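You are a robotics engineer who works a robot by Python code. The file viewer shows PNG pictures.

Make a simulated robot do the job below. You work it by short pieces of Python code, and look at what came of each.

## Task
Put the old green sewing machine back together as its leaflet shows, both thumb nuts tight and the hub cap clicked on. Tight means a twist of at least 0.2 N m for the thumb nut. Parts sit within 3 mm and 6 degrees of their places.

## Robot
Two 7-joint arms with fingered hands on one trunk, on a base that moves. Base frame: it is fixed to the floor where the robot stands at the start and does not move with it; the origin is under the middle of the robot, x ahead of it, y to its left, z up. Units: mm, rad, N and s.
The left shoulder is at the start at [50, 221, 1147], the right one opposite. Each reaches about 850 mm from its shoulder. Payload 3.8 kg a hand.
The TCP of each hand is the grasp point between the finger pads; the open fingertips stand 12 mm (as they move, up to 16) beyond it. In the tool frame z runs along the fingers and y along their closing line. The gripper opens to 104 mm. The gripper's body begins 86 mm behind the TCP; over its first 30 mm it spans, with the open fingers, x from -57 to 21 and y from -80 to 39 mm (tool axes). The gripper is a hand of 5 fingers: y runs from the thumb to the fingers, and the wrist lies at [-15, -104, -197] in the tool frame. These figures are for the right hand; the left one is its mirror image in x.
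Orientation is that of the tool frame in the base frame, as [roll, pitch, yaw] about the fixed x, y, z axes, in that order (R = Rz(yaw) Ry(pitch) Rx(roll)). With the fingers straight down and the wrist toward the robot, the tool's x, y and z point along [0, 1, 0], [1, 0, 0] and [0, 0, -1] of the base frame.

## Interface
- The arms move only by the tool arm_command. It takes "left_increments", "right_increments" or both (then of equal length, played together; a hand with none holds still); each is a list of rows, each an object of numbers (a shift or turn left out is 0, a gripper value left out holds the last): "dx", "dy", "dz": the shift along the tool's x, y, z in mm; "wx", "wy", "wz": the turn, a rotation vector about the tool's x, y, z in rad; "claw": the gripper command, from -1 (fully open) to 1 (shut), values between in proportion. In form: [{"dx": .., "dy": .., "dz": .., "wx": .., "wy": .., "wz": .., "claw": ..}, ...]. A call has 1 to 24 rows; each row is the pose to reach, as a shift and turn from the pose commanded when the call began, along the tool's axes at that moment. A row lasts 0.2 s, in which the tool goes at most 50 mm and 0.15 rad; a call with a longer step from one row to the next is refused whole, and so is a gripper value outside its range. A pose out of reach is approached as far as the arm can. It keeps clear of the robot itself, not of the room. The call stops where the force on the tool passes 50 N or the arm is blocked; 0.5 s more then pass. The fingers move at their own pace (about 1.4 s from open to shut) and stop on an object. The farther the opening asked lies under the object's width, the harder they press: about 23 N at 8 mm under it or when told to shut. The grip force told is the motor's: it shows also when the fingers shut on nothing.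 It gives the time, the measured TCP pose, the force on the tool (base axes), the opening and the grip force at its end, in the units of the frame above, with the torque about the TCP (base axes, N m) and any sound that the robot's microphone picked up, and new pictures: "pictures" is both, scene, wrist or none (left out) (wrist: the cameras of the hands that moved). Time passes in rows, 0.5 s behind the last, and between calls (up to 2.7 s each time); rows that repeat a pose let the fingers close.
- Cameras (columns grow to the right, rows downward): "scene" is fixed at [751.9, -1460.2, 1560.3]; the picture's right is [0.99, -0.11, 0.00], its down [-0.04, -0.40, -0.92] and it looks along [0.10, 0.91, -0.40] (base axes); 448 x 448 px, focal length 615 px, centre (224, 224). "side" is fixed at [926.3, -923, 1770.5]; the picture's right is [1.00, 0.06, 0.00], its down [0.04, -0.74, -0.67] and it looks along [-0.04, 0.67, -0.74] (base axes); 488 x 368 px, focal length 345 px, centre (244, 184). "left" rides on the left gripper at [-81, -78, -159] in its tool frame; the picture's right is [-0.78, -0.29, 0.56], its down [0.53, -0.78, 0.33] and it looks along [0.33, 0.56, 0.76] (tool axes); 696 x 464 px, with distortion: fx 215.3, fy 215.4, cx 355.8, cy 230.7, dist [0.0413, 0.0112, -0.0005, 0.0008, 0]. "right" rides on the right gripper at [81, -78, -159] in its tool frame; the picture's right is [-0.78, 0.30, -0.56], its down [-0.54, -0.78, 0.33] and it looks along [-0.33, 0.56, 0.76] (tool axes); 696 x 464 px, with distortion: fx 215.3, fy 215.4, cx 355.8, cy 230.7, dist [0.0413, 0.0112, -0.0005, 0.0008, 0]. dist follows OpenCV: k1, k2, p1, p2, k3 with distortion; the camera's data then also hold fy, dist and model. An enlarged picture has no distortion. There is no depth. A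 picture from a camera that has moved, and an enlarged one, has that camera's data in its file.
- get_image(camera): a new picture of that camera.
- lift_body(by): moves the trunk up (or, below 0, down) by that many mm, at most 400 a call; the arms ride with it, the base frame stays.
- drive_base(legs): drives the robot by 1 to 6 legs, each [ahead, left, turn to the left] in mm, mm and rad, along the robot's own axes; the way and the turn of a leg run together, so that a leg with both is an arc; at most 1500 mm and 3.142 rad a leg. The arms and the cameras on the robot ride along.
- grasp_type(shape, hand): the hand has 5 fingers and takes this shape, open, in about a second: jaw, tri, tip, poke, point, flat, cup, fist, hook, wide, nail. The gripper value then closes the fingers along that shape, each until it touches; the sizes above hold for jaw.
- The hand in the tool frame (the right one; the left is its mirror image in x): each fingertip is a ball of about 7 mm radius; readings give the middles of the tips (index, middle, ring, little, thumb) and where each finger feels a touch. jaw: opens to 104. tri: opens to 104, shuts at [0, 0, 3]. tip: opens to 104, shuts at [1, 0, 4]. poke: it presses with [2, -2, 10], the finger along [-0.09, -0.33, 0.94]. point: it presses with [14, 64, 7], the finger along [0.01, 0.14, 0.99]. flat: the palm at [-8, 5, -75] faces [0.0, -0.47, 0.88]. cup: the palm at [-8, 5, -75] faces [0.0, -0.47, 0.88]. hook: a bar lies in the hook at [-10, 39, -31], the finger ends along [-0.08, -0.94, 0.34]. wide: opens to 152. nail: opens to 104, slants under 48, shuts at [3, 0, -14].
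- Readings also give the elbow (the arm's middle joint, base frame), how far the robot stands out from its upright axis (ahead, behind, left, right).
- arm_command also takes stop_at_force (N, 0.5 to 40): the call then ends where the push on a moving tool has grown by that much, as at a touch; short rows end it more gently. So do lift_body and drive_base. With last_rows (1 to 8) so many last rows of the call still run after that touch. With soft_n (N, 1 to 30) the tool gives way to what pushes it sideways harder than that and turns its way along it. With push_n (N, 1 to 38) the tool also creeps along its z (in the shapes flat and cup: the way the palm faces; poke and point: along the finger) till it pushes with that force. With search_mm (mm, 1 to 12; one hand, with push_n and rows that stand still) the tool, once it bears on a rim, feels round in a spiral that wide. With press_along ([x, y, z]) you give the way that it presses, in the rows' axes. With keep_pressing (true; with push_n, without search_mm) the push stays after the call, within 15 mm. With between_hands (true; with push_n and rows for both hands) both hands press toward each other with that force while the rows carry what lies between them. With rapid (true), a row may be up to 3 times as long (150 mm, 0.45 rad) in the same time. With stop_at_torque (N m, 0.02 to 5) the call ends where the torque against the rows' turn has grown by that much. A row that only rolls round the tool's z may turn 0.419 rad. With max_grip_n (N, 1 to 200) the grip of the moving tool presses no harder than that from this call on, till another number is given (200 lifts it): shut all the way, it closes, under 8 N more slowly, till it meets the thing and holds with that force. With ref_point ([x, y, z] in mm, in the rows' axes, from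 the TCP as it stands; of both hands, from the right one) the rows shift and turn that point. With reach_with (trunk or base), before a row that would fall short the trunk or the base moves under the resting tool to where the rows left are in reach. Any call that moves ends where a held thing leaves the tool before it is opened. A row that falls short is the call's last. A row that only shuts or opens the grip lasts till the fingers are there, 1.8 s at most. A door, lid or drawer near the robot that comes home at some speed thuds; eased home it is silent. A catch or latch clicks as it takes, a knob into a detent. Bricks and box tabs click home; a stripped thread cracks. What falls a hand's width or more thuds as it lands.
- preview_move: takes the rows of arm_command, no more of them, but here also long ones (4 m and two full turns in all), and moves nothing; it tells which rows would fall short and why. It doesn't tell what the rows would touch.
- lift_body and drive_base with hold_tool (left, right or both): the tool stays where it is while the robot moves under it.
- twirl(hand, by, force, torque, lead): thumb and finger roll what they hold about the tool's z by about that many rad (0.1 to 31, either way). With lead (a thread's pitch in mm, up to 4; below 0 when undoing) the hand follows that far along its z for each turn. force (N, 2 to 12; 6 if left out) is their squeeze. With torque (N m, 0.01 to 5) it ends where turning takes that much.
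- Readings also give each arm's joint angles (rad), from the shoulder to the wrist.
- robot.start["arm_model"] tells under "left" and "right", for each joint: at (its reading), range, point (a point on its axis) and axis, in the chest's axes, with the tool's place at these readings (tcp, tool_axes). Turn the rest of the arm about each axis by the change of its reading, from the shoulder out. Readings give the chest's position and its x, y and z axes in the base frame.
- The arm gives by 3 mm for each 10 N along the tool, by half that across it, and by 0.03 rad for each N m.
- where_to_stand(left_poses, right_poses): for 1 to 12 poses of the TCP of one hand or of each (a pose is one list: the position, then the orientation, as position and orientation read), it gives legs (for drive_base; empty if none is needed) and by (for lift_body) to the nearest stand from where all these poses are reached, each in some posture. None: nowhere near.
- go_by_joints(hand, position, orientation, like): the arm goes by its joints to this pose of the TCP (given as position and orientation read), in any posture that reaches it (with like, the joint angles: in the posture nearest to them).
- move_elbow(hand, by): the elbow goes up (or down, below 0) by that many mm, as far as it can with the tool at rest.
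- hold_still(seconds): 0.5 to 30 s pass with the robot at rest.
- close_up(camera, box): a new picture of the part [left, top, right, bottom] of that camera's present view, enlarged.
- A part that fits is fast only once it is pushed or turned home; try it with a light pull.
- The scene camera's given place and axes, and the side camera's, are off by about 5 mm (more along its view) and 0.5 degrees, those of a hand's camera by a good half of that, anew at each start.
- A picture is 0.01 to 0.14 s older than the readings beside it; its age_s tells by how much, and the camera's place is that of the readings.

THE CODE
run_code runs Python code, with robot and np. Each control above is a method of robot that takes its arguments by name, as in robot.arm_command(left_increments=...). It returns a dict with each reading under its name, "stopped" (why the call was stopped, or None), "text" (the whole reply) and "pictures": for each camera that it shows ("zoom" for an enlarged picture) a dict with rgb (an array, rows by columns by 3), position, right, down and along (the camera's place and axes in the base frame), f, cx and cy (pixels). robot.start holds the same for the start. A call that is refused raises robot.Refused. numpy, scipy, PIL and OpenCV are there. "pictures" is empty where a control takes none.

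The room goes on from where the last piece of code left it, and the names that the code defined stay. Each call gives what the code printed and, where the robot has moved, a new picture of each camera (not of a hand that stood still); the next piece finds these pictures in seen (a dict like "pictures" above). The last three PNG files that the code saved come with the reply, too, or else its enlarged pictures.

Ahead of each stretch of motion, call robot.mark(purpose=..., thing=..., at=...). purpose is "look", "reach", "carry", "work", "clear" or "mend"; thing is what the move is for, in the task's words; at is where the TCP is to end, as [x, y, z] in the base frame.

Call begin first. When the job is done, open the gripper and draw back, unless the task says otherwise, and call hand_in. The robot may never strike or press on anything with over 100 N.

Request:
begin()

```text
The code runs in /workdir/runs/start0.
clock: 0.0
left_position: [434.5, 161.5, 1076.5]
left_orientation: [-3.139, 0.0, 1.569]
left_wrist_force: [-0.6, 0.3, -0.4]
left_torque: [0.01, 0.03, 0.0]
left_opening: 103.5
left_finger_force: 0.1
left_shape: jaw
left_fingertips: [[-5.8, 58.3, 2.7], [10.4, 59.0, 4.1], [28.1, 60.2, 0.3], [43.5, 57.1, -18.1], [-0.1, -59.6, 2.1]]
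left_joint angles: [1.197, 0.778, -0.569, 2.299, 0.991, -2.011, 0.984]
left_elbow: [254.7, 414.0, 1062.5]
right_position: [401.5, -547.0, 1060.6]
right_orientation: [3.141, 0.001, 1.57]
right_wrist_force: [0.6, -0.3, 0.6]
right_torque: [0.01, 0.02, -0.03]
right_opening: 103.5
right_finger_force: 0.0
right_shape: jaw
right_fingertips: [[6.2, 58.3, 3.6], [-11.0, 59.2, 3.6], [-28.3, 58.9, 0.6], [-43.2, 57.4, -18.8], [0.4, -59.4, 1.6]]
right_joint angles: [-0.099, 1.18, 0.929, 1.782, 1.333, -1.625, -0.106]
right_elbow: [47.8, -500.9, 1057.8]
trunk travel left (down, up): [-225.0, 231.0]
robot x, y, heading: [-0.6, 3.2, 0.001]
stands out: [510.0, 316.0, 490.0, 611.0]
chest position: [10.9, 0.6, 1152.6]
chest axes: [[0.99, 0.0, -0.141], [0.0, 1.0, 0.0001], [0.141, -0.0001, 0.99]]
at 0 s; pictures: scene, right, left, side
```

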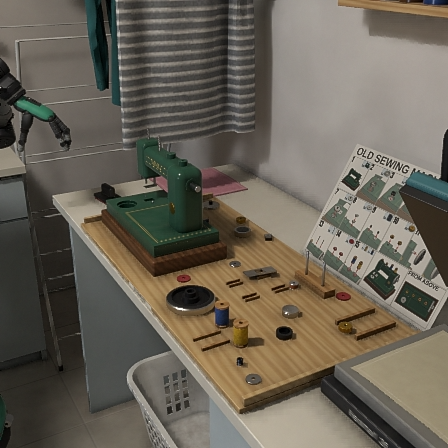

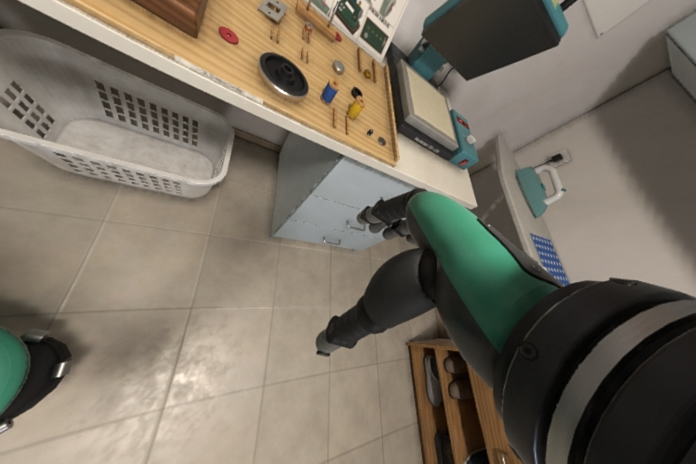

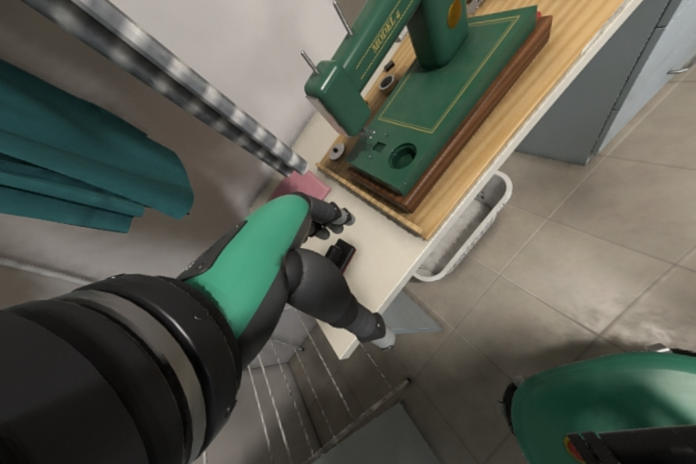

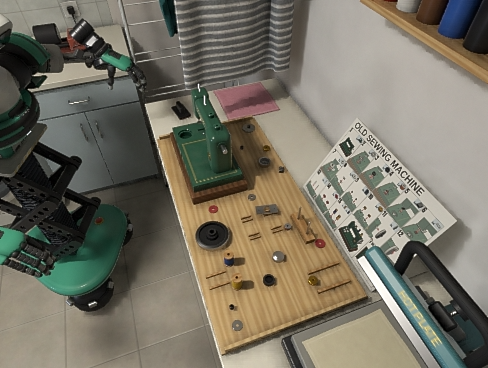

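```python
from PIL import Image
import cv2, json
print(robot.start.keys())
print(robot.start['arm_model'])
def sv(p,name,scale=1):
    a=p['rgb'] if isinstance(p,dict) else p
    im=Image.fromarray(np.asarray(a).astype(np.uint8))
    if scale!=1: im=im.resize((int(im.width*scale),int(im.height*scale)),Image.LANCZOS)
    im.save(name)
r=robot.close_up(camera='scene',box=[300,135,448,335]); print(r['text']); z1=r['pictures']['zoom']; print(z1['rgb'].shape,{k:v for k,v in z1.items() if k!='rgb'})
r=robot.close_up(camera='side',box=[300,110,465,275]); z2=r['pictures']['zoom']
```

```text
dict_keys(['stopped', 'text', 'clock', 'left_position', 'left_orientation', 'left_wrist_force', 'left_torque', 'left_opening', 'left_finger_force', 'left_shape', 'left_fingertips', 'left_joint angles', 'left_elbow', 'right_position', 'right_orientation', 'right_wrist_force', 'right_torque', 'right_opening', 'right_finger_force', 'right_shape', 'right_fingertips', 'right_joint angles', 'right_elbow', 'trunk travel left (down, up)', 'robot x, y, heading', 'stands out', 'chest position', 'chest axes', 'pictures', 'arm_model'])
{'left': {'at': [1.1966, 0.77929, -0.56985, 2.29808, 0.9917, -2.0101, 0.98471], 'range': [[-1.15192, 2.96706], [-0.40143, 2.56563], [-2.56563, 2.56563], [0.03491, 2.51327], [-2.86234, 2.86234], [-2.00713, 2.00713], [-3.00197, 3.00197]], 'point': [[39.7, 152.2, 0.2], [39.7, 221.2, 0.2], [97.8, 282.8, -22.6], [252.7, 415.0, -56.6], [285.9, 343.9, 19.1], [297.7, 175.8, 165.1], [336.7, 175.8, 126.3]], 'axis': [[0.0, -1.0, 0.0001], [0.3654, 0.0001, 0.9309], [-0.6622, -0.7027, 0.26], [0.3537, -0.5991, -0.7184], [-0.0531, 0.7539, -0.6549], [-0.588, -0.5536, -0.5897], [-0.7079, -0.0004, 0.7063]], 'slides': [False, False, False, False, False, False, False], 'tcp': [428.8, 160.8,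 -15.5], 'tool_axes': [[-0.0008, 1.0, -0.0002], [0.9901, 0.0009, 0.1402], [0.1402, -0.0001, -0.9901]]}, 'right': {'at': [-0.09913, 1.17984, 0.92921, 1.78163, 1.33413, -1.6256, -0.10594], 'range': [[-1.15192, 2.96706], [-0.40143, 2.56563], [-2.56563, 2.56563], [0.03491, 2.51327], [-2.86234, 2.86234], [-2.00713, 2.00713], [-3.00197, 3.00197]], 'point': [[39.7, -152.0, 0.2], [39.7, -221.0, 0.2], [36.4, -302.0, -33.0], [48.5, -500.0, -90.4], [121.0, -539.7, -19.3], [268.7, -563.1, 146.3], [307.6, -563.1, 107.5]], 'axis': [[0.0, -1.0, 0.0001], [-0.9951, 0.0, 0.0989], [-0.0377, -0.9246, -0.3791], [-0.7425, -0.228, 0.6299], [0.6619, -0.105, 0.7422], [-0.0739, -0.9945, -0.0748], [0.7085, 0.0004, -0.7057]], 'slides': [False, False, False, False, False, False, False], 'tcp': [399.9, -548.0, -34.3], 'tool_axes': [[-0.0007, 1.0, -0.0001], [0.99, 0.0007, 0.1412], [0.1412, 0.0, -0.99]]}}
2.24 times; it has an f, cx and cy of its own
(448, 448, 3) {'position': array([  751.9, -1460.2,  1560.3]), 'right': array([ 0.9943, -0.1066,  0.    ]), 'down': array([-0.0429, -0.3998, -0.9156]), 'along': array([ 0.0976,  0.9104, -0.4021]), 'f': 1378.6, 'cx': -53.8, 'cy': 199.4, 'age_s': 0.036}
at 0 s; pictures: 002_zoom.png, 003_zoom.png
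```

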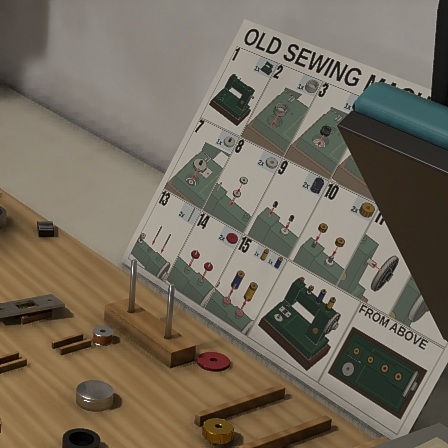

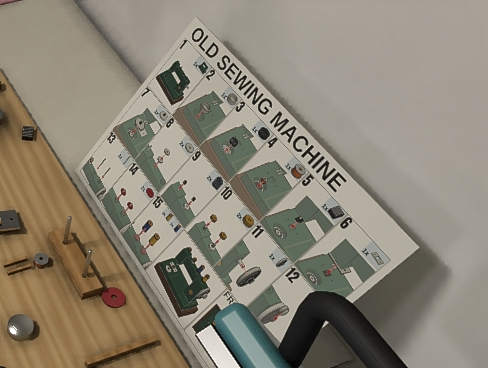

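```python
import itertools
def cam_of(p): return p
def ray(p,u,v):
    if 'dist' in p and p['dist'] is not None and np.any(np.asarray(p['dist'])!=0):
        K=np.array([[p['f'],0,p['cx']],[0,p.get('fy',p['f']),p['cy']],[0,0,1.]])
        x,y=cv2.undistortPoints(np.array([[[u,v]]],float),K,np.array(p['dist'],float))[0,0]
    else:
        x=(u-p['cx'])/p['f']; y=(v-p['cy'])/p.get('fy',p['f'])
    d=np.array(p['along'])+x*np.array(p['right'])+y*np.array(p['down'])
    return np.array(p['position'],float),d/np.linalg.norm(d)
def proj(p,X):
    X=np.asarray(X,float); D=X-np.array(p['position'])
    z=D@np.array(p['along']); x=D@np.array(p['right'])/z; y=D@np.array(p['down'])/z
    if 'dist' in p and p['dist'] is not None:
        k1,k2,p1,p2,k3=p['dist']; r2=x*x+y*y; c=1+k1*r2+k2*r2**2+k3*r2**3
        x,y=x*c+2*p1*x*y+p2*(r2+2*x*x), y*c+p1*(r2+2*y*y)+2*p2*x*y
    return np.stack([p['cx']+p['f']*x,p['cy']+p.get('fy',p['f'])*y],-1)
def onz(p,u,v,z):
    o,d=ray(p,u,v); return o+d*(z-o[2])/d[2]
def tri(*obs):
    A=np.zeros((3,3));b=np.zeros(3);L=[]
    for p,u,v in obs:
        o,d=ray(p,u,v);M=np.eye(3)-np.outer(d,d);A+=M;b+=M@o;L.append((o,M))
    X=np.linalg.solve(A,b)
    return X,[round(float(np.linalg.norm(M@(X-o))),1) for o,M in L]
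def zoom(cam,box):
    return robot.close_up(camera=cam,box=[float(b) for b in box])['pictures']['zoom']
SZ={'scene':(448,448),'side':(488,368),'left':(696,464),'right':(696,464)}
def mosaic(cam,box,S=6):
    # fixed cameras: one virtual picture S times enlarged
    W,H=SZ[cam]; base=robot.get_image(camera=cam)['pictures'][cam]
    l,t,r_,b=box
    out=np.zeros((int((b-t)*S),int((r_-l)*S),3),np.uint8)
    V=dict(position=base['position'],right=base['right'],down=base['down'],along=base['along'],f=base['f']*S,cx=(base['cx']-l)*S,cy=(base['cy']-t)*S)
    w,h=W/S,H/S
    xs=np.linspace(l,r_-w,max(1,int(np.ceil((r_-l-w)/(w*0.93)))+1)); ys=np.linspace(t,b-h,max(1,int(np.ceil((b-t-h)/(h*0.93)))+1))
    for y in ys:
        for x in xs:
            z=zoom(cam,[x,y,x+w,y+h]); s=V['f']/z['f']
            M=np.array([[s,0,V['cx']-s*z['cx']],[0,s,V['cy']-s*z['cy']]])
            im=cv2.warpAffine(z['rgb'],M,(out.shape[1],out.shape[0]),flags=cv2.INTER_LINEAR)
            m=cv2.warpAffine(np.full(z['rgb'].shape[:2],255,np.uint8),M,(out.shape[1],out.shape[0]))==255
            out[m]=im[m]
    V['rgb']=out; return V
LS=mosaic('side',[295,110,465,310]); LC=mosaic('scene',[298,135,448,335])
sv(LS,'ls.png'); sv(LC,'lc.png')
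```

```text
at 0 s; pictures: ls.png, lc.png
```

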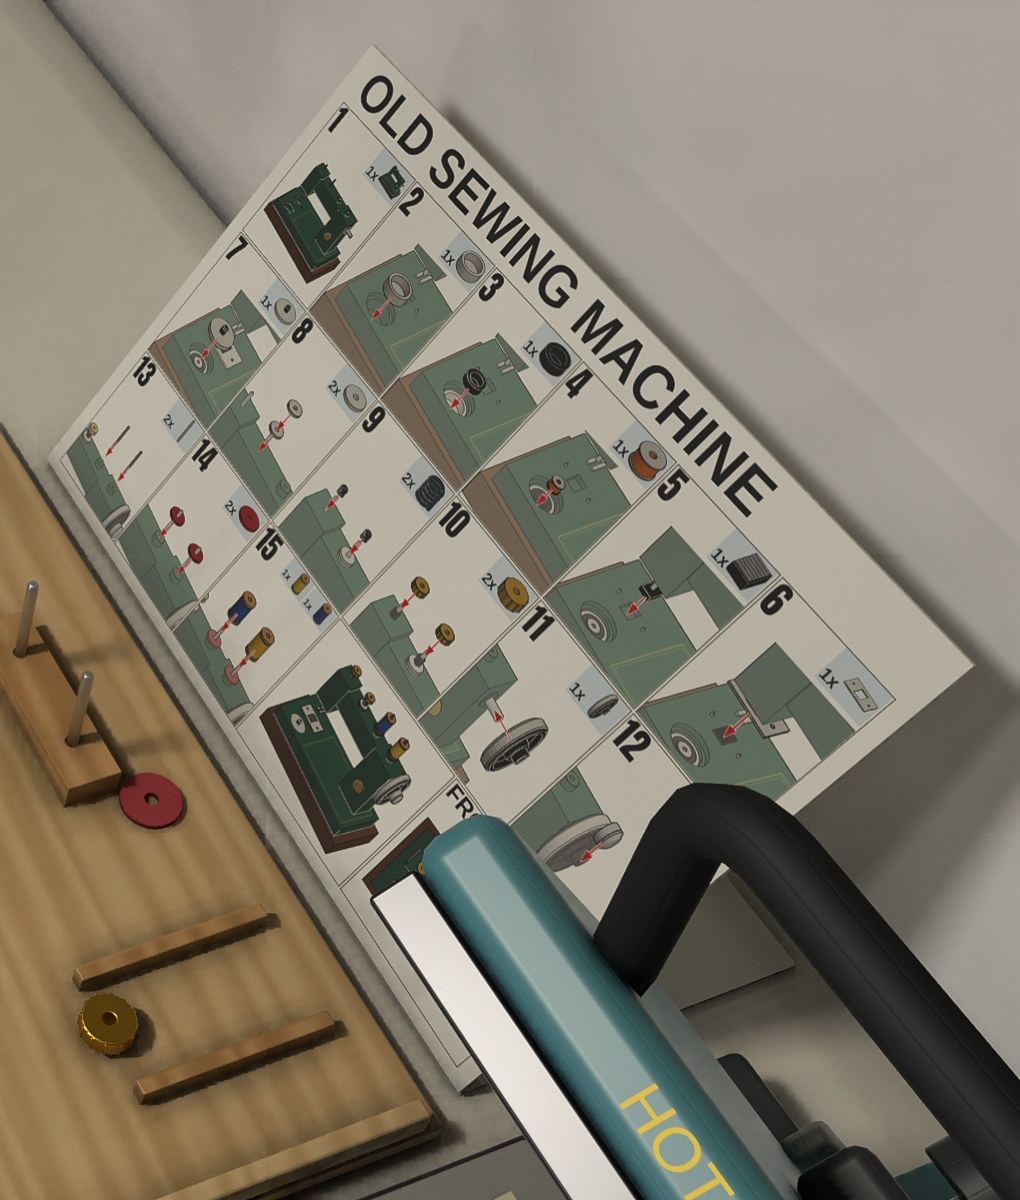

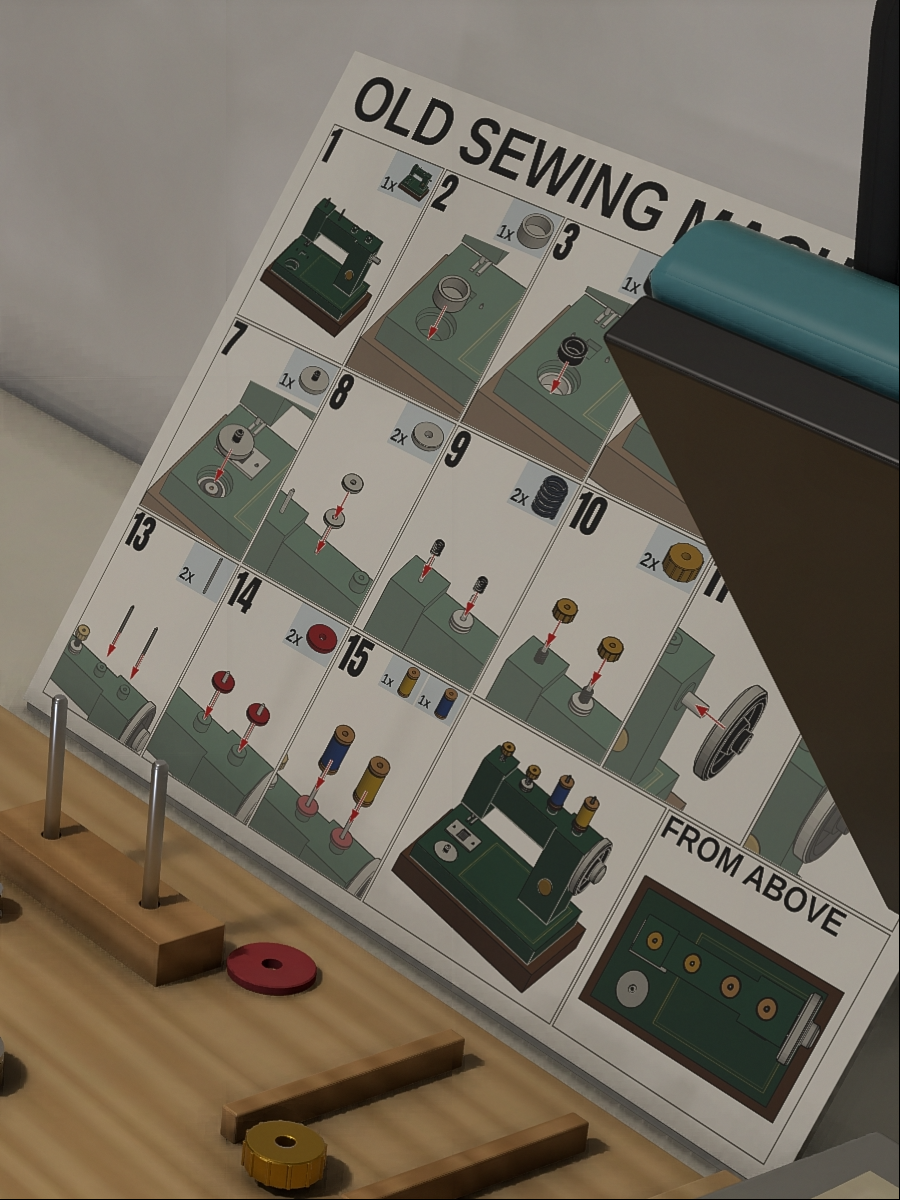

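```python
WS=mosaic('side',[150,80,380,360]); WC=mosaic('scene',[75,120,420,420])
print(WS['rgb'].shape,WC['rgb'].shape)
def crop(V,box,name=None,s=1,grid=0):
    l,t,r_,b=[int(x) for x in box]
    im=V['rgb'][max(t,0):b,max(l,0):r_].copy(); l=max(l,0);t=max(t,0)
    if s!=1: im=cv2.resize(im,None,fx=s,fy=s,interpolation=cv2.INTER_CUBIC)
    if grid:
        for x in range((l//grid+1)*grid,r_,grid):
            cv2.line(im,(int((x-l)*s),0),(int((x-l)*s),8),(255,255,0),1);cv2.putText(im,str(x),(int((x-l)*s)-12,20),0,0.4,(255,255,0),1)
        for y in range((t//grid+1)*grid,b,grid):
            cv2.line(im,(0,int((y-t)*s)),(8,int((y-t)*s)),(255,255,0),1);cv2.putText(im,str(y),(10,int((y-t)*s)+4),0,0.4,(255,255,0),1)
    if name: sv(im,name)
    return im
crop(WS,[0,0,1000,900],'a.png');crop(WS,[200,650,1380,1680],'b.png');crop(WC,[0,0,1250,1050],'c.png');
```

```text
(1680, 1380, 3) (1800, 2070, 3)
at 0 s; pictures: a.png, b.png, c.png
```

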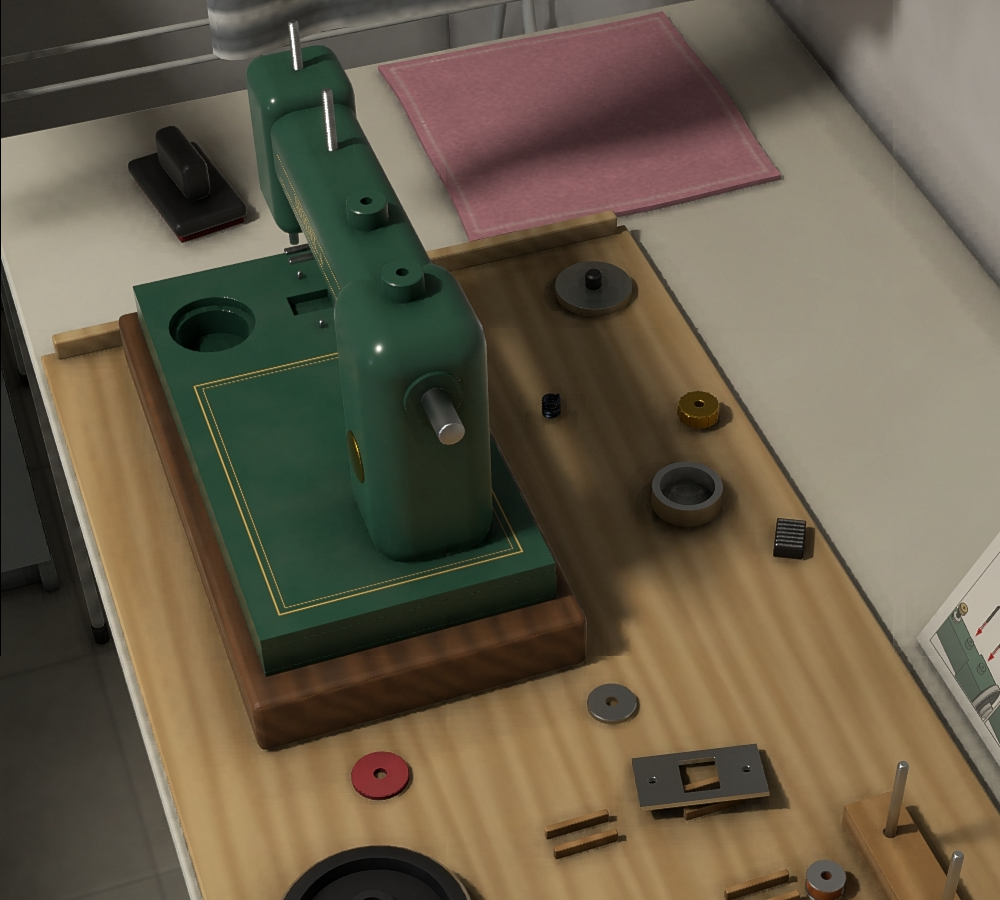

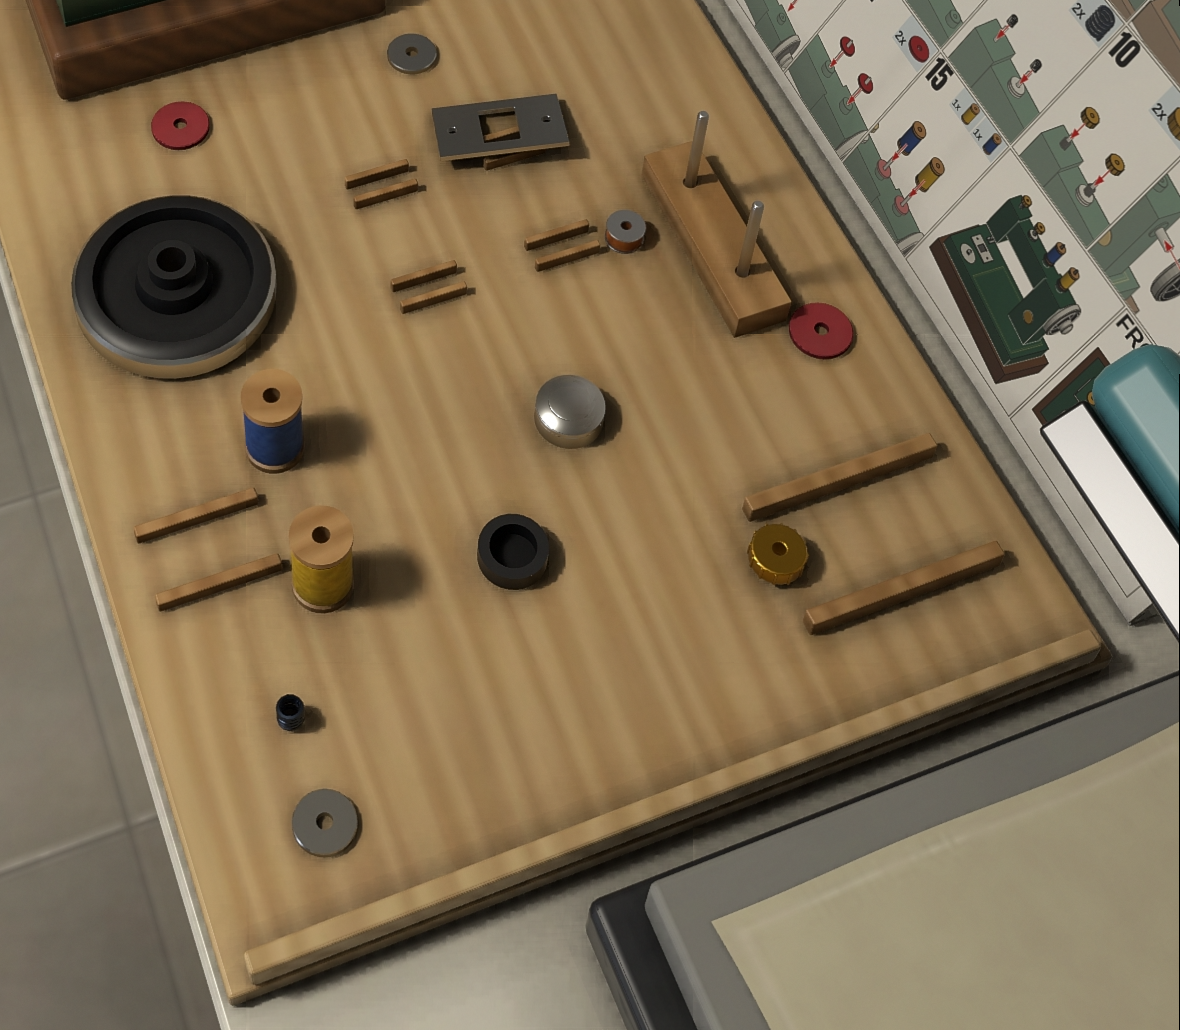

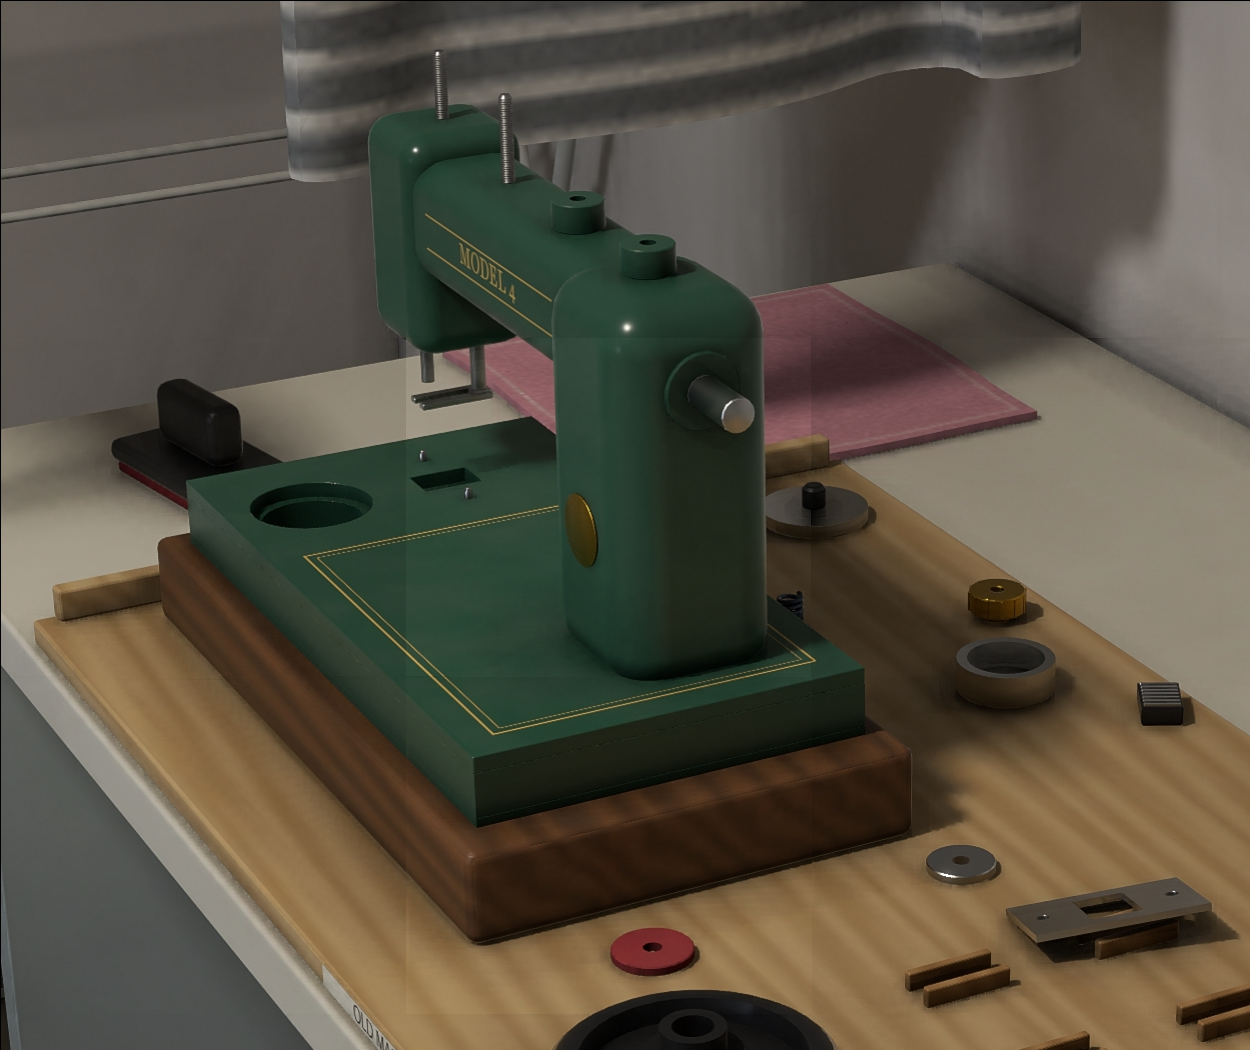

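```python
crop(WC,[500,750,2070,1800],'a.png')
# rectify leaflet using homography from grid corners
def rect(V,src,dst,size):
    H,_=cv2.findHomography(np.array(src,float),np.array(dst,float)); return cv2.warpPerspective(V['rgb'],H,size,flags=cv2.INTER_CUBIC)
cw,ch=320,400
src=[(343,102),(895,700),(243,232),(150,352),(634,708),(344,618),(341,886)]
dst=[(0,0),(6*cw,0),(0,ch),(0,2*ch),(5*cw,ch),(3*cw,2*ch),(4.5*cw,3*ch)]
RS=rect(LS,src,np.array(dst)+20,(6*cw+40,3*ch+40)); sv(RS,'b.png')
src=[(334,123),(237,317),(139,508),(42,697),(567,217),(552,1023),(666,808),(474,695)]
dst=[(0,0),(0,ch),(0,2*ch),(0,3*ch),(2*cw,0),(4.5*cw,3*ch),(4.5*cw,2*ch),(3*cw,2*ch)]
RC=rect(LC,src,np.array(dst)+20,(6*cw+40,3*ch+40)); sv(RC,'c.png')
```

```text
at 0 s; pictures: a.png, b.png, c.png
```

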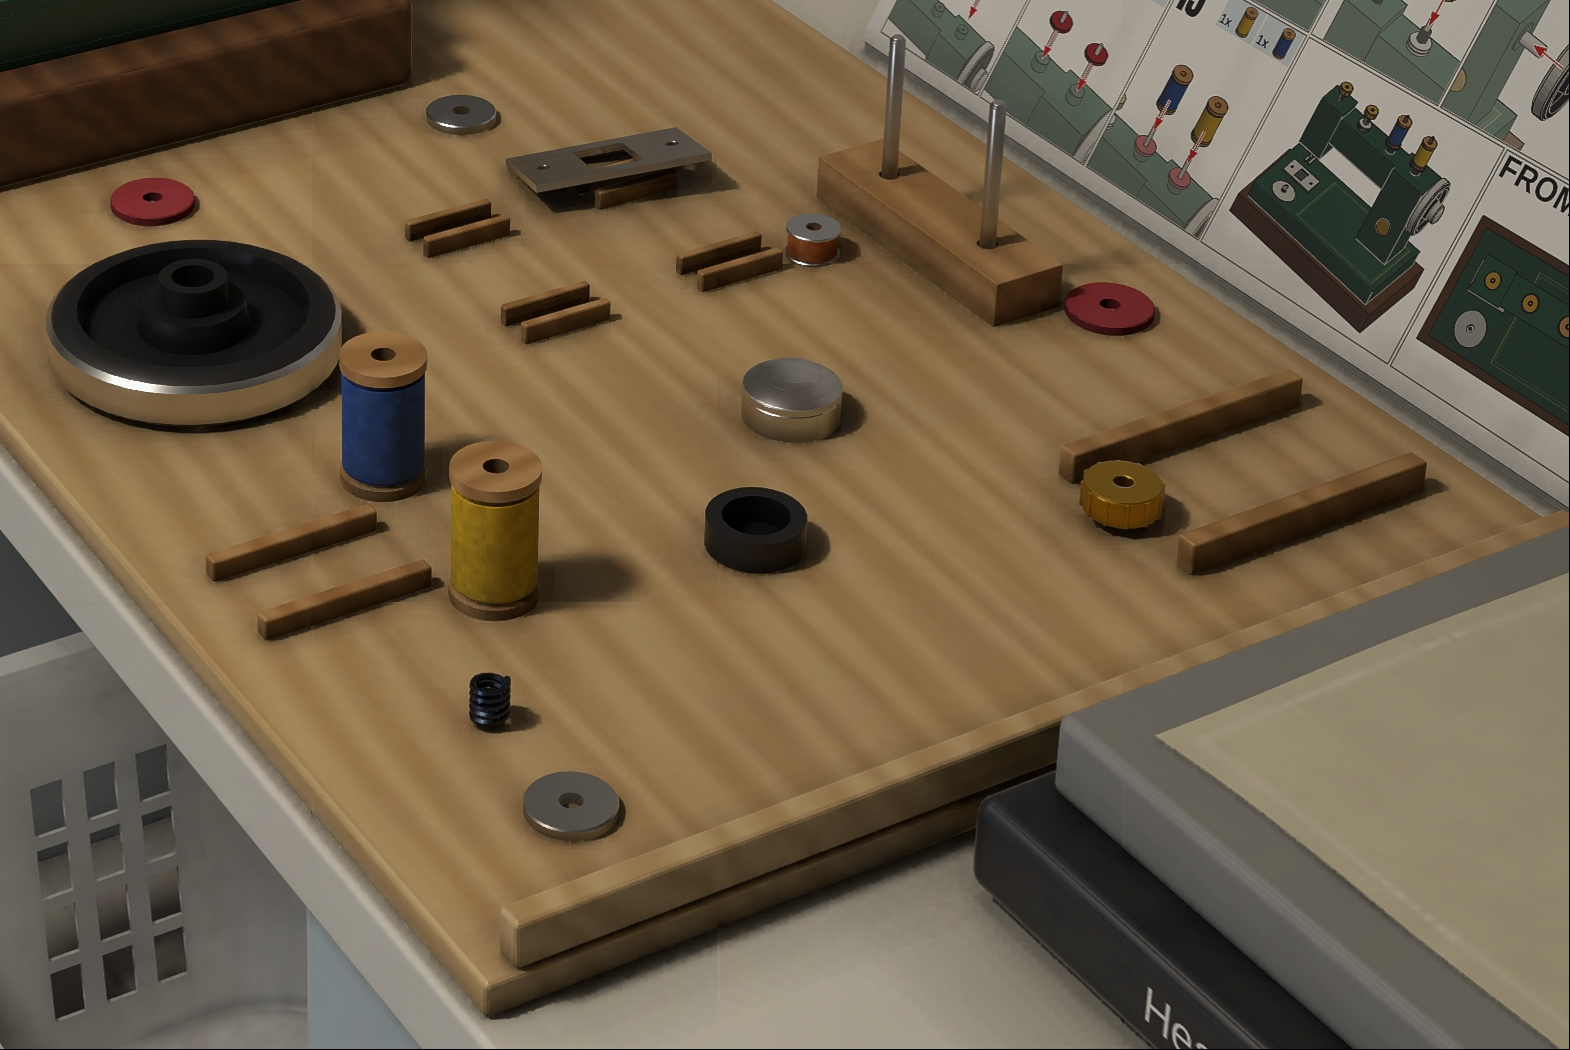

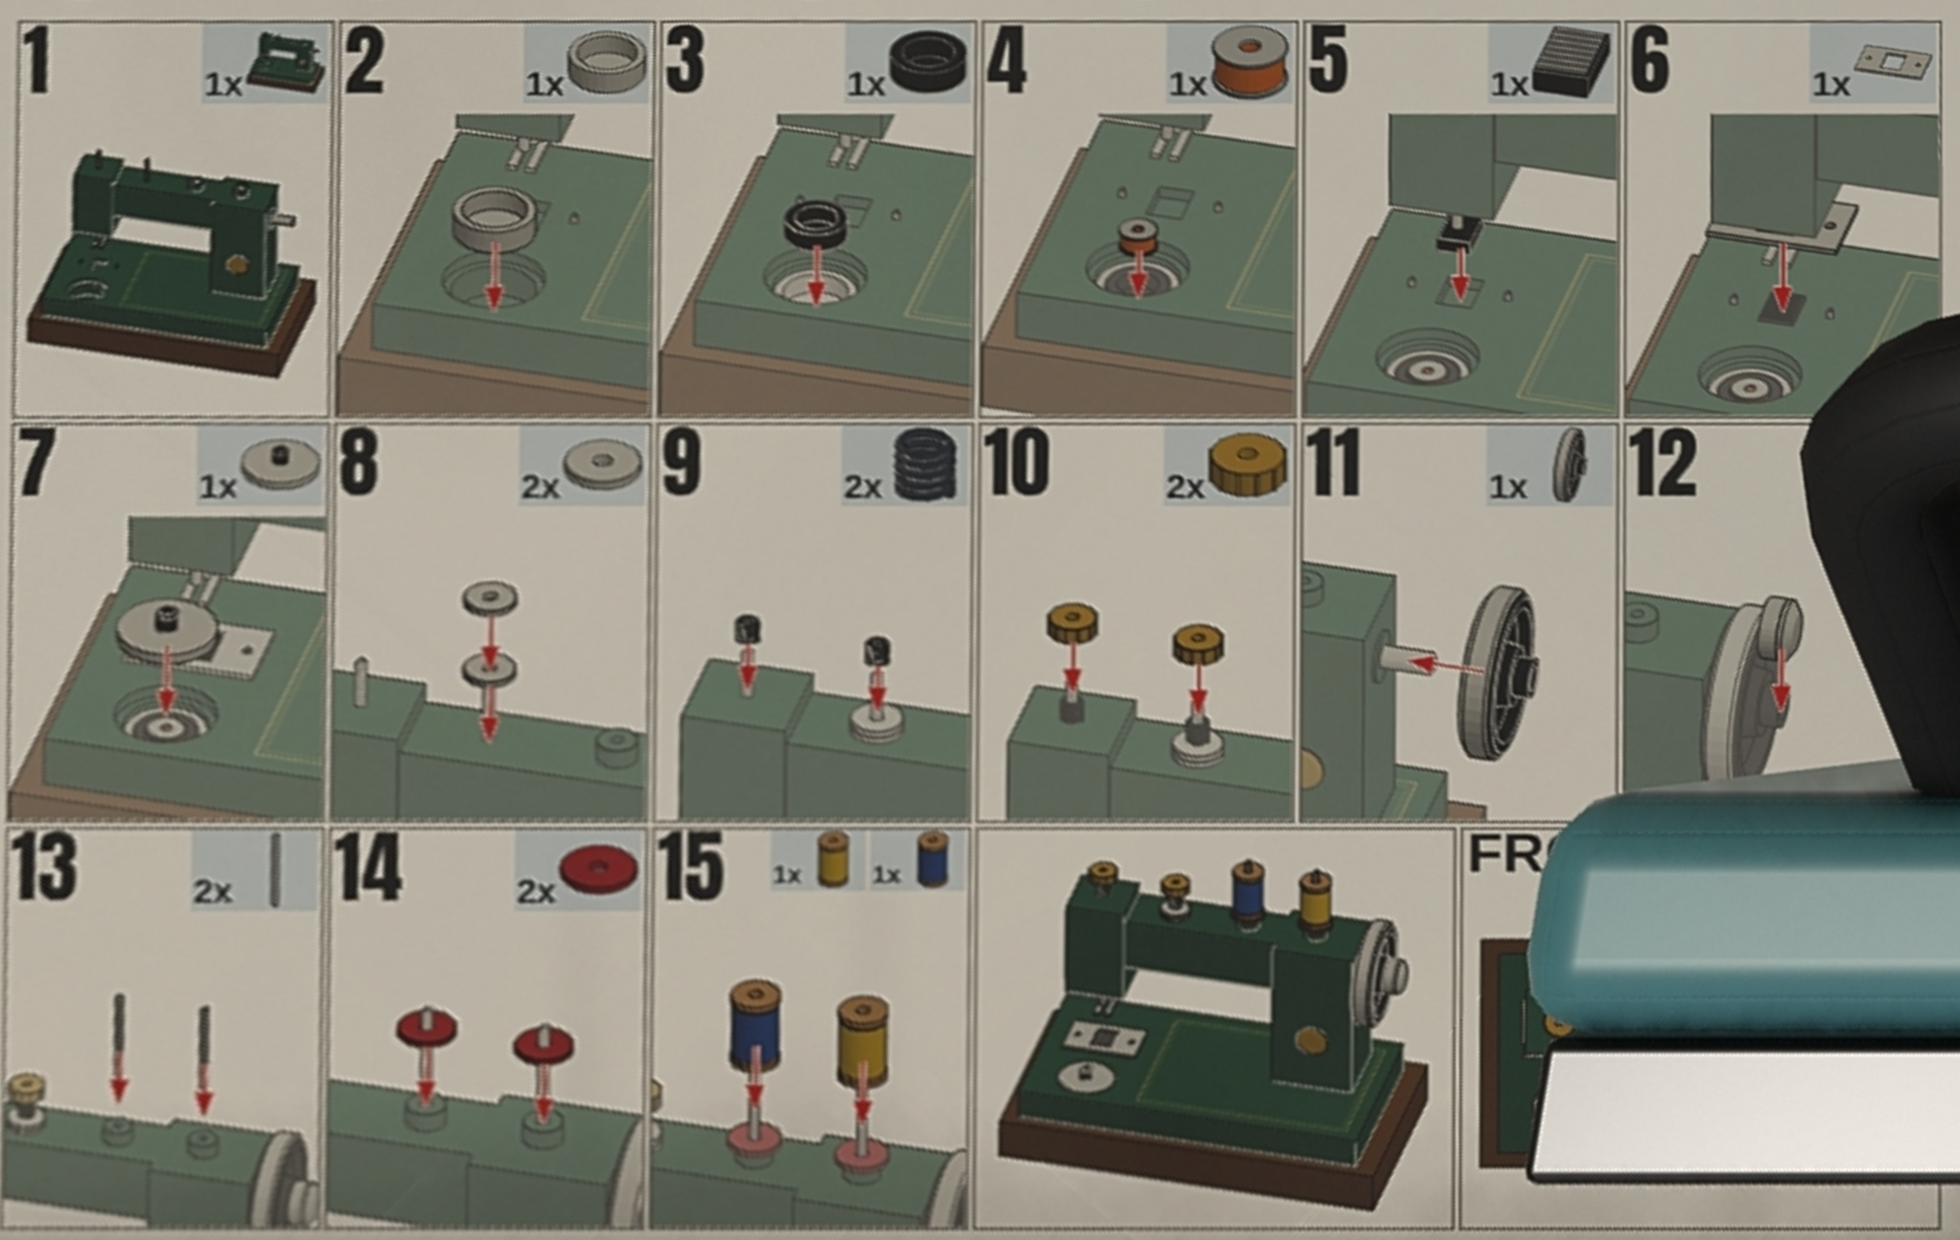

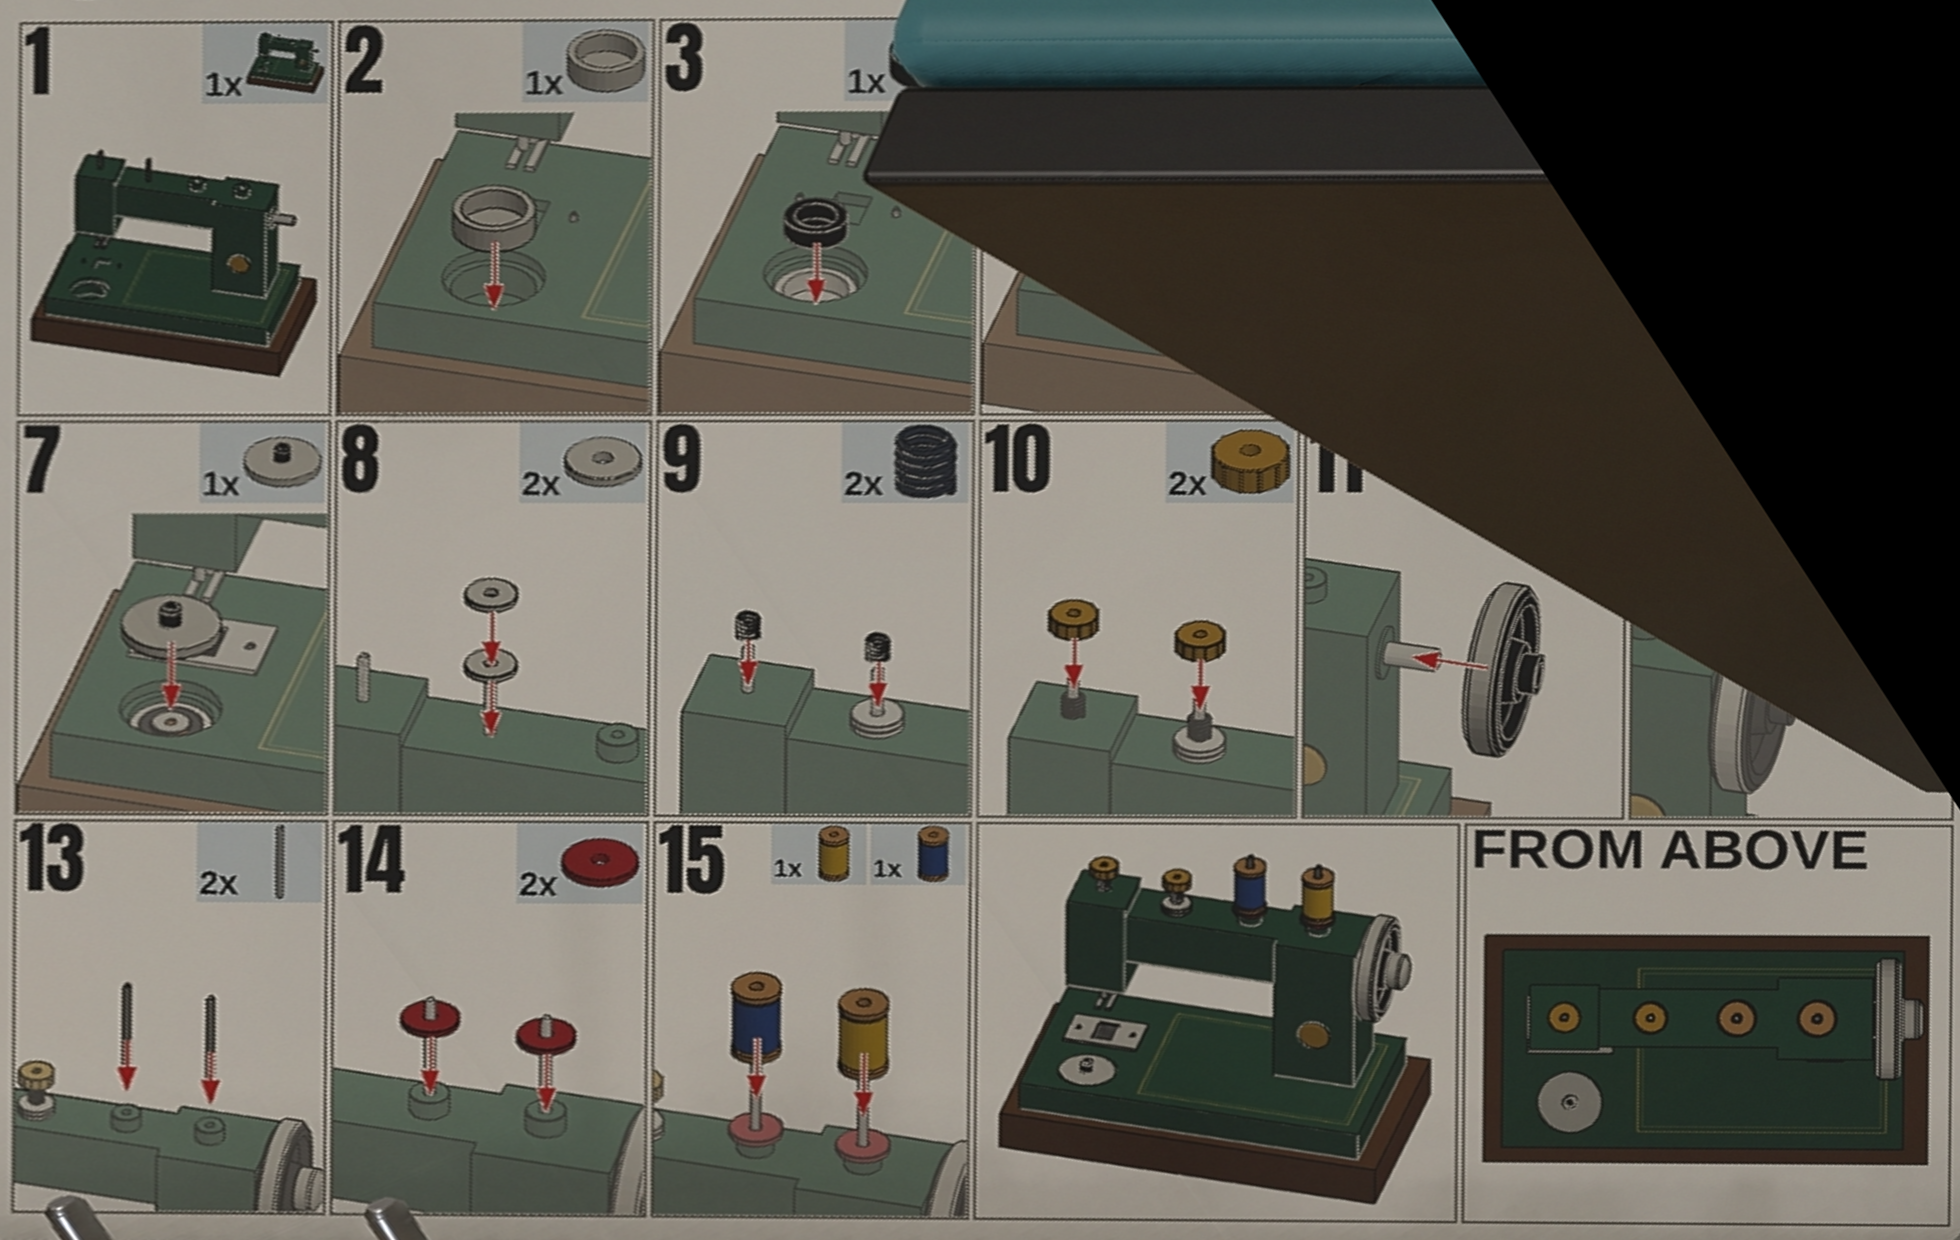

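```python
from scipy.spatial.transform import Rotation as Rot
# hand-picked points: side mosaic (WS), scene mosaic (WC)
sb=lambda x,y:(x+200,y+650); cb=lambda x,y:(x+500,y+750)
P0={
'stud1_top':((293,23),(437,52)),'stud2_top':((327,92),(505,96)),'stud1_bot':((297,68),(442,118)),'stud2_bot':((333,149),(509,181)),
'boss1':((366,201),(577,198)),'boss2':((402,272),(647,242)),'shaft':((452,431),(737,415)),
'bedFL':((134,287),(187,481)),'bedFR':((262,641),(474,758)),'bedBR':((556,565),(864,669)),
'well':((212,324),(311,505)),'pinL':((301,273),(423,452)),'pinR':((323,322),(468,490)),
'goldFL':((195,387),(304,557)),'goldFR':((280,614),(494,734)),'goldBR':((522,551),(815,660)),
'knob':((594,274),(814,487)),'nutA':((699,404),(997,589)),'race':((687,484),(1006,657)),'dog':((791,532),(1160,696)),
'discA':((611,701),(961,860)),'feltA':((380,773),(652,947)),'plateH1':((653,779),(1043,916)),'plateH2':((746,768),(1172,893)),
'wheel':(sb(172,260),cb(193,274)),'blue':(sb(271,395),cb(383,354)),'yellow':(sb(320,535),cb(496,465)),
'springB':(sb(290,705),cb(490,682)),'discB':(sb(324,821),cb(571,800)),'case':(sb(512,542),cb(756,513)),'cap':(sb(570,403),cb(792,380)),
'bobbin':(sb(626,225),cb(813,226)),'nutB':(sb(779,548),cb(1123,481)),'feltB':(sb(822,328),cb(1109,303)),
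'pinA':(sb(703,115),cb(898,37)),'pinB':(sb(757,205),cb(997,104)),'pinA_bot':(sb(691,182),cb(889,175)),'pinB_bot':(sb(744,271),cb(988,244)),
'springA':((551,399),(790,597)),
}
X0={}
for k,(a,b) in P0.items():
    X,e=tri((WS,*a),(WC,*b)); X0[k]=X; print(k,X.round(1),e)
ZL=zoom('left',[300,0,560,220]); sv(ZL,'a.png',1.5)
ZR=zoom('right',[200,0,420,170]); sv(ZR,'b.png',1.5)
print({k:v for k,v in ZL.items() if k!='rgb'})
print({k:v for k,v in robot.start['pictures']['left'].items() if k!='rgb'})
```

```text
stud1_top [ 724.    48.2 1161.5] [1.1, 1.1]
stud2_top [ 750.8  -11.6 1158.8] [0.4, 0.4]
stud1_bot [ 724.2   47.5 1133.7] [0.4, 0.4]
stud2_bot [ 750.9  -11.1 1123.3] [0.4, 0.4]
boss1 [ 776.6  -68.8 1133.2] [0.1, 0.1]
boss2 [ 801.1 -123.2 1131.9] [0.3, 0.3]
shaft [ 829.8 -184.1 1083.8] [0.7, 0.7]
bedFL [607.4  52.7 973.4] [1.4, 1.4]
bedFR [ 728.9 -222.4  966.8] [0.3, 0.3]
bedBR [ 878.8 -161.3  968.3] [0.7, 0.7]
well [661.1  21.3 972.8] [0.7, 0.7]
pinL [708.6  65.8 978. ] [0.8, 0.8]
pinR [727.9  22.6 976.4] [0.7, 0.7]
goldFL [660.3 -33.6 971.5] [0.9, 0.9]
goldFR [ 736.1 -204.2  967.7] [0.1, 0.1]
goldBR [ 860.2 -153.2  969.5] [0.9, 0.9]
knob [885.2 140.6 925.2] [0.7, 0.7]
nutA [955.6  25.7 919.2] [1.3, 1.3]
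race [950.  -43.1 917.4] [1.7, 1.7]
dog [1011.5  -70.8  908.8] [1.8, 1.8]
discA [ 911.7 -200.4  903.5] [1.4, 1.4]
feltA [ 790.6 -255.6  902.2] [0.4, 0.4]
plateH1 [ 935.8 -255.   906.7] [1.2, 1.2]
plateH2 [ 985.1 -247.6  909.8] [1.9, 1.9]
wheel [ 800.6 -359.6  928.4] [0.3, 0.3]
blue [ 856.9 -438.8  940.8] [1.0, 1.0]
yellow [ 884.4 -506.   940.1] [1.3, 1.3]
springB [ 875.1 -567.1  904.6] [1.0, 1.0]
discB [ 892.7 -611.3  894.5] [1.1, 1.1]
case [ 969.9 -486.4  903.8] [1.9, 1.9]
cap [ 996.2 -416.1  908.2] [1.7, 1.7]
bobbin [1025.5 -311.9  907.4] [1.8, 1.8]
nutB [1090.  -483.1  905.2] [2.1, 2.1]
feltB [1121.3 -361.3  898.1] [2.1, 2.1]
pinA [1058.2 -289.2  970.7] [2.2, 2.2]
pinB [1081.4 -340.1  968.4] [2.4, 2.4]
pinA_bot [1058.8 -287.4  913.2] [1.9, 1.9]
pinB_bot [1082.6 -339.4  911.9] [1.9, 1.9]
springA [864.5  24.5 919.9] [0.7, 0.7]
{'position': array([ 354.8,   78.5, 1236.4]), 'right': array([-0.2952, -0.7767, -0.5563]), 'down': array([-0.7771,  0.534 , -0.3331]), 'along': array([ 0.5558,  0.334 , -0.7613]), 'f': 477.0, 'cx': 193.0, 'cy': 482.2, 'age_s': 0.031}
{'position': array([ 354.8,   78.5, 1236.4]), 'right': array([-0.2952, -0.7767, -0.5563]), 'down': array([-0.7771,  0.534 , -0.3331]), 'along': array([ 0.5558,  0.334 , -0.7613]), 'f': 215.3, 'cx': 355.8, 'cy': 230.7, 'fy': 215.4, 'dist': array([ 0.0413,  0.0112, -0.0005,  0.0008,  0.    ]), 'model': 'radial', 'age_s': 0.031}
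at 0 s; pictures: a.png, b.png
```

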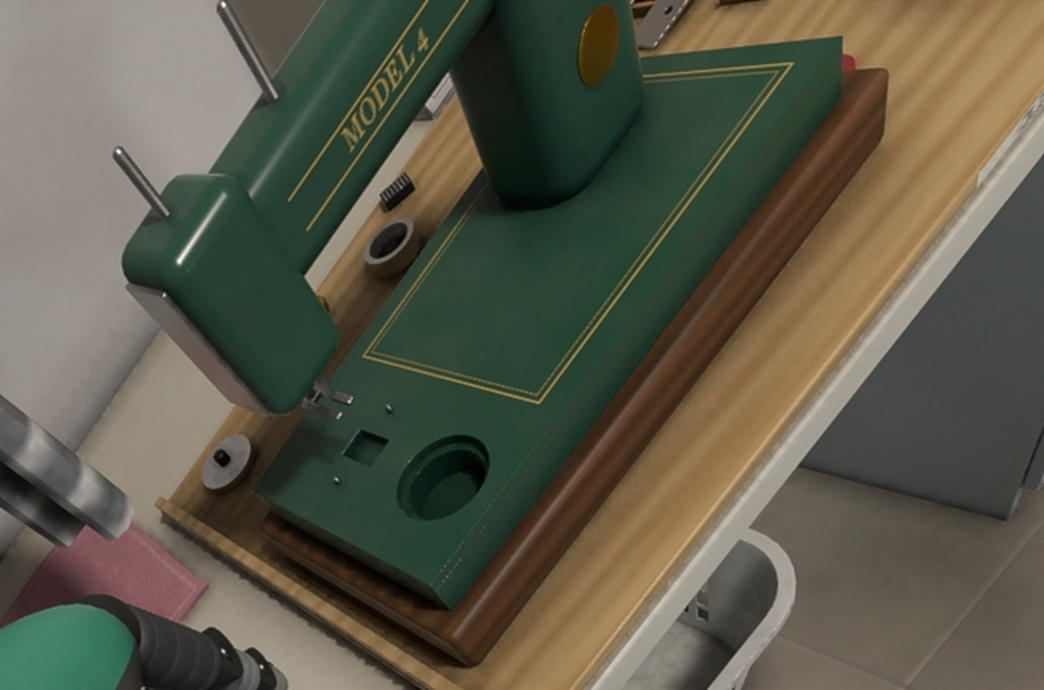

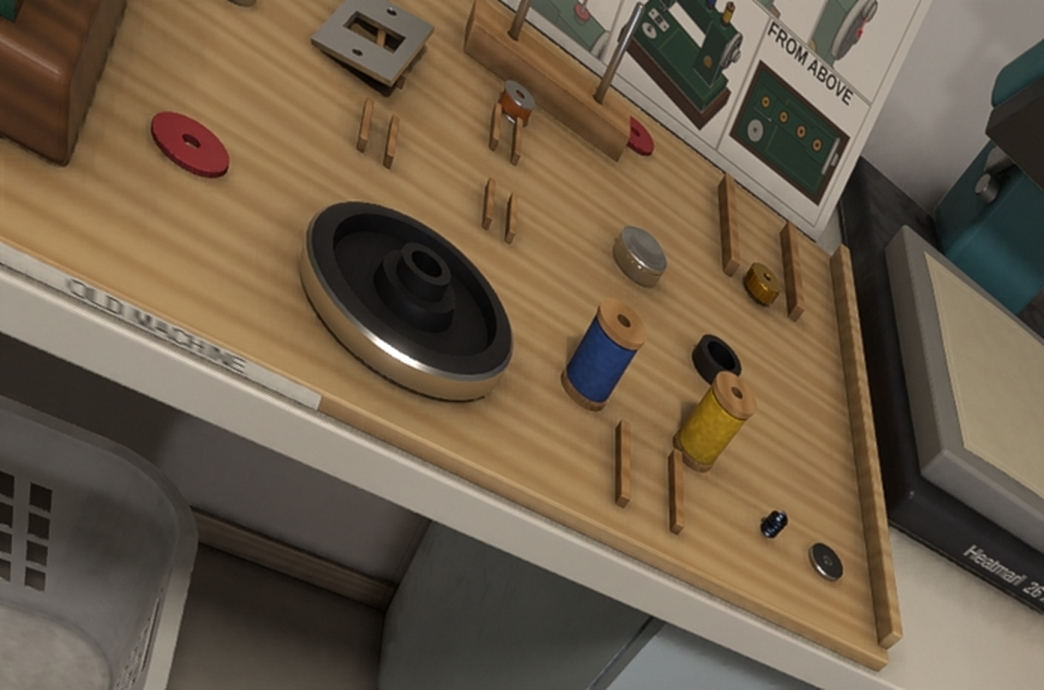

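```python
HS=mosaic('side',[0,0,200,330],S=4); sv(HS,'a.png')
HC=mosaic('scene',[0,0,150,200],S=6); sv(HC,'b.png')
r=robot.get_image(camera='right'); sv(r['pictures']['right'],'c.png',2)
```

```text
at 0 s; pictures: a.png, b.png, c.png
```

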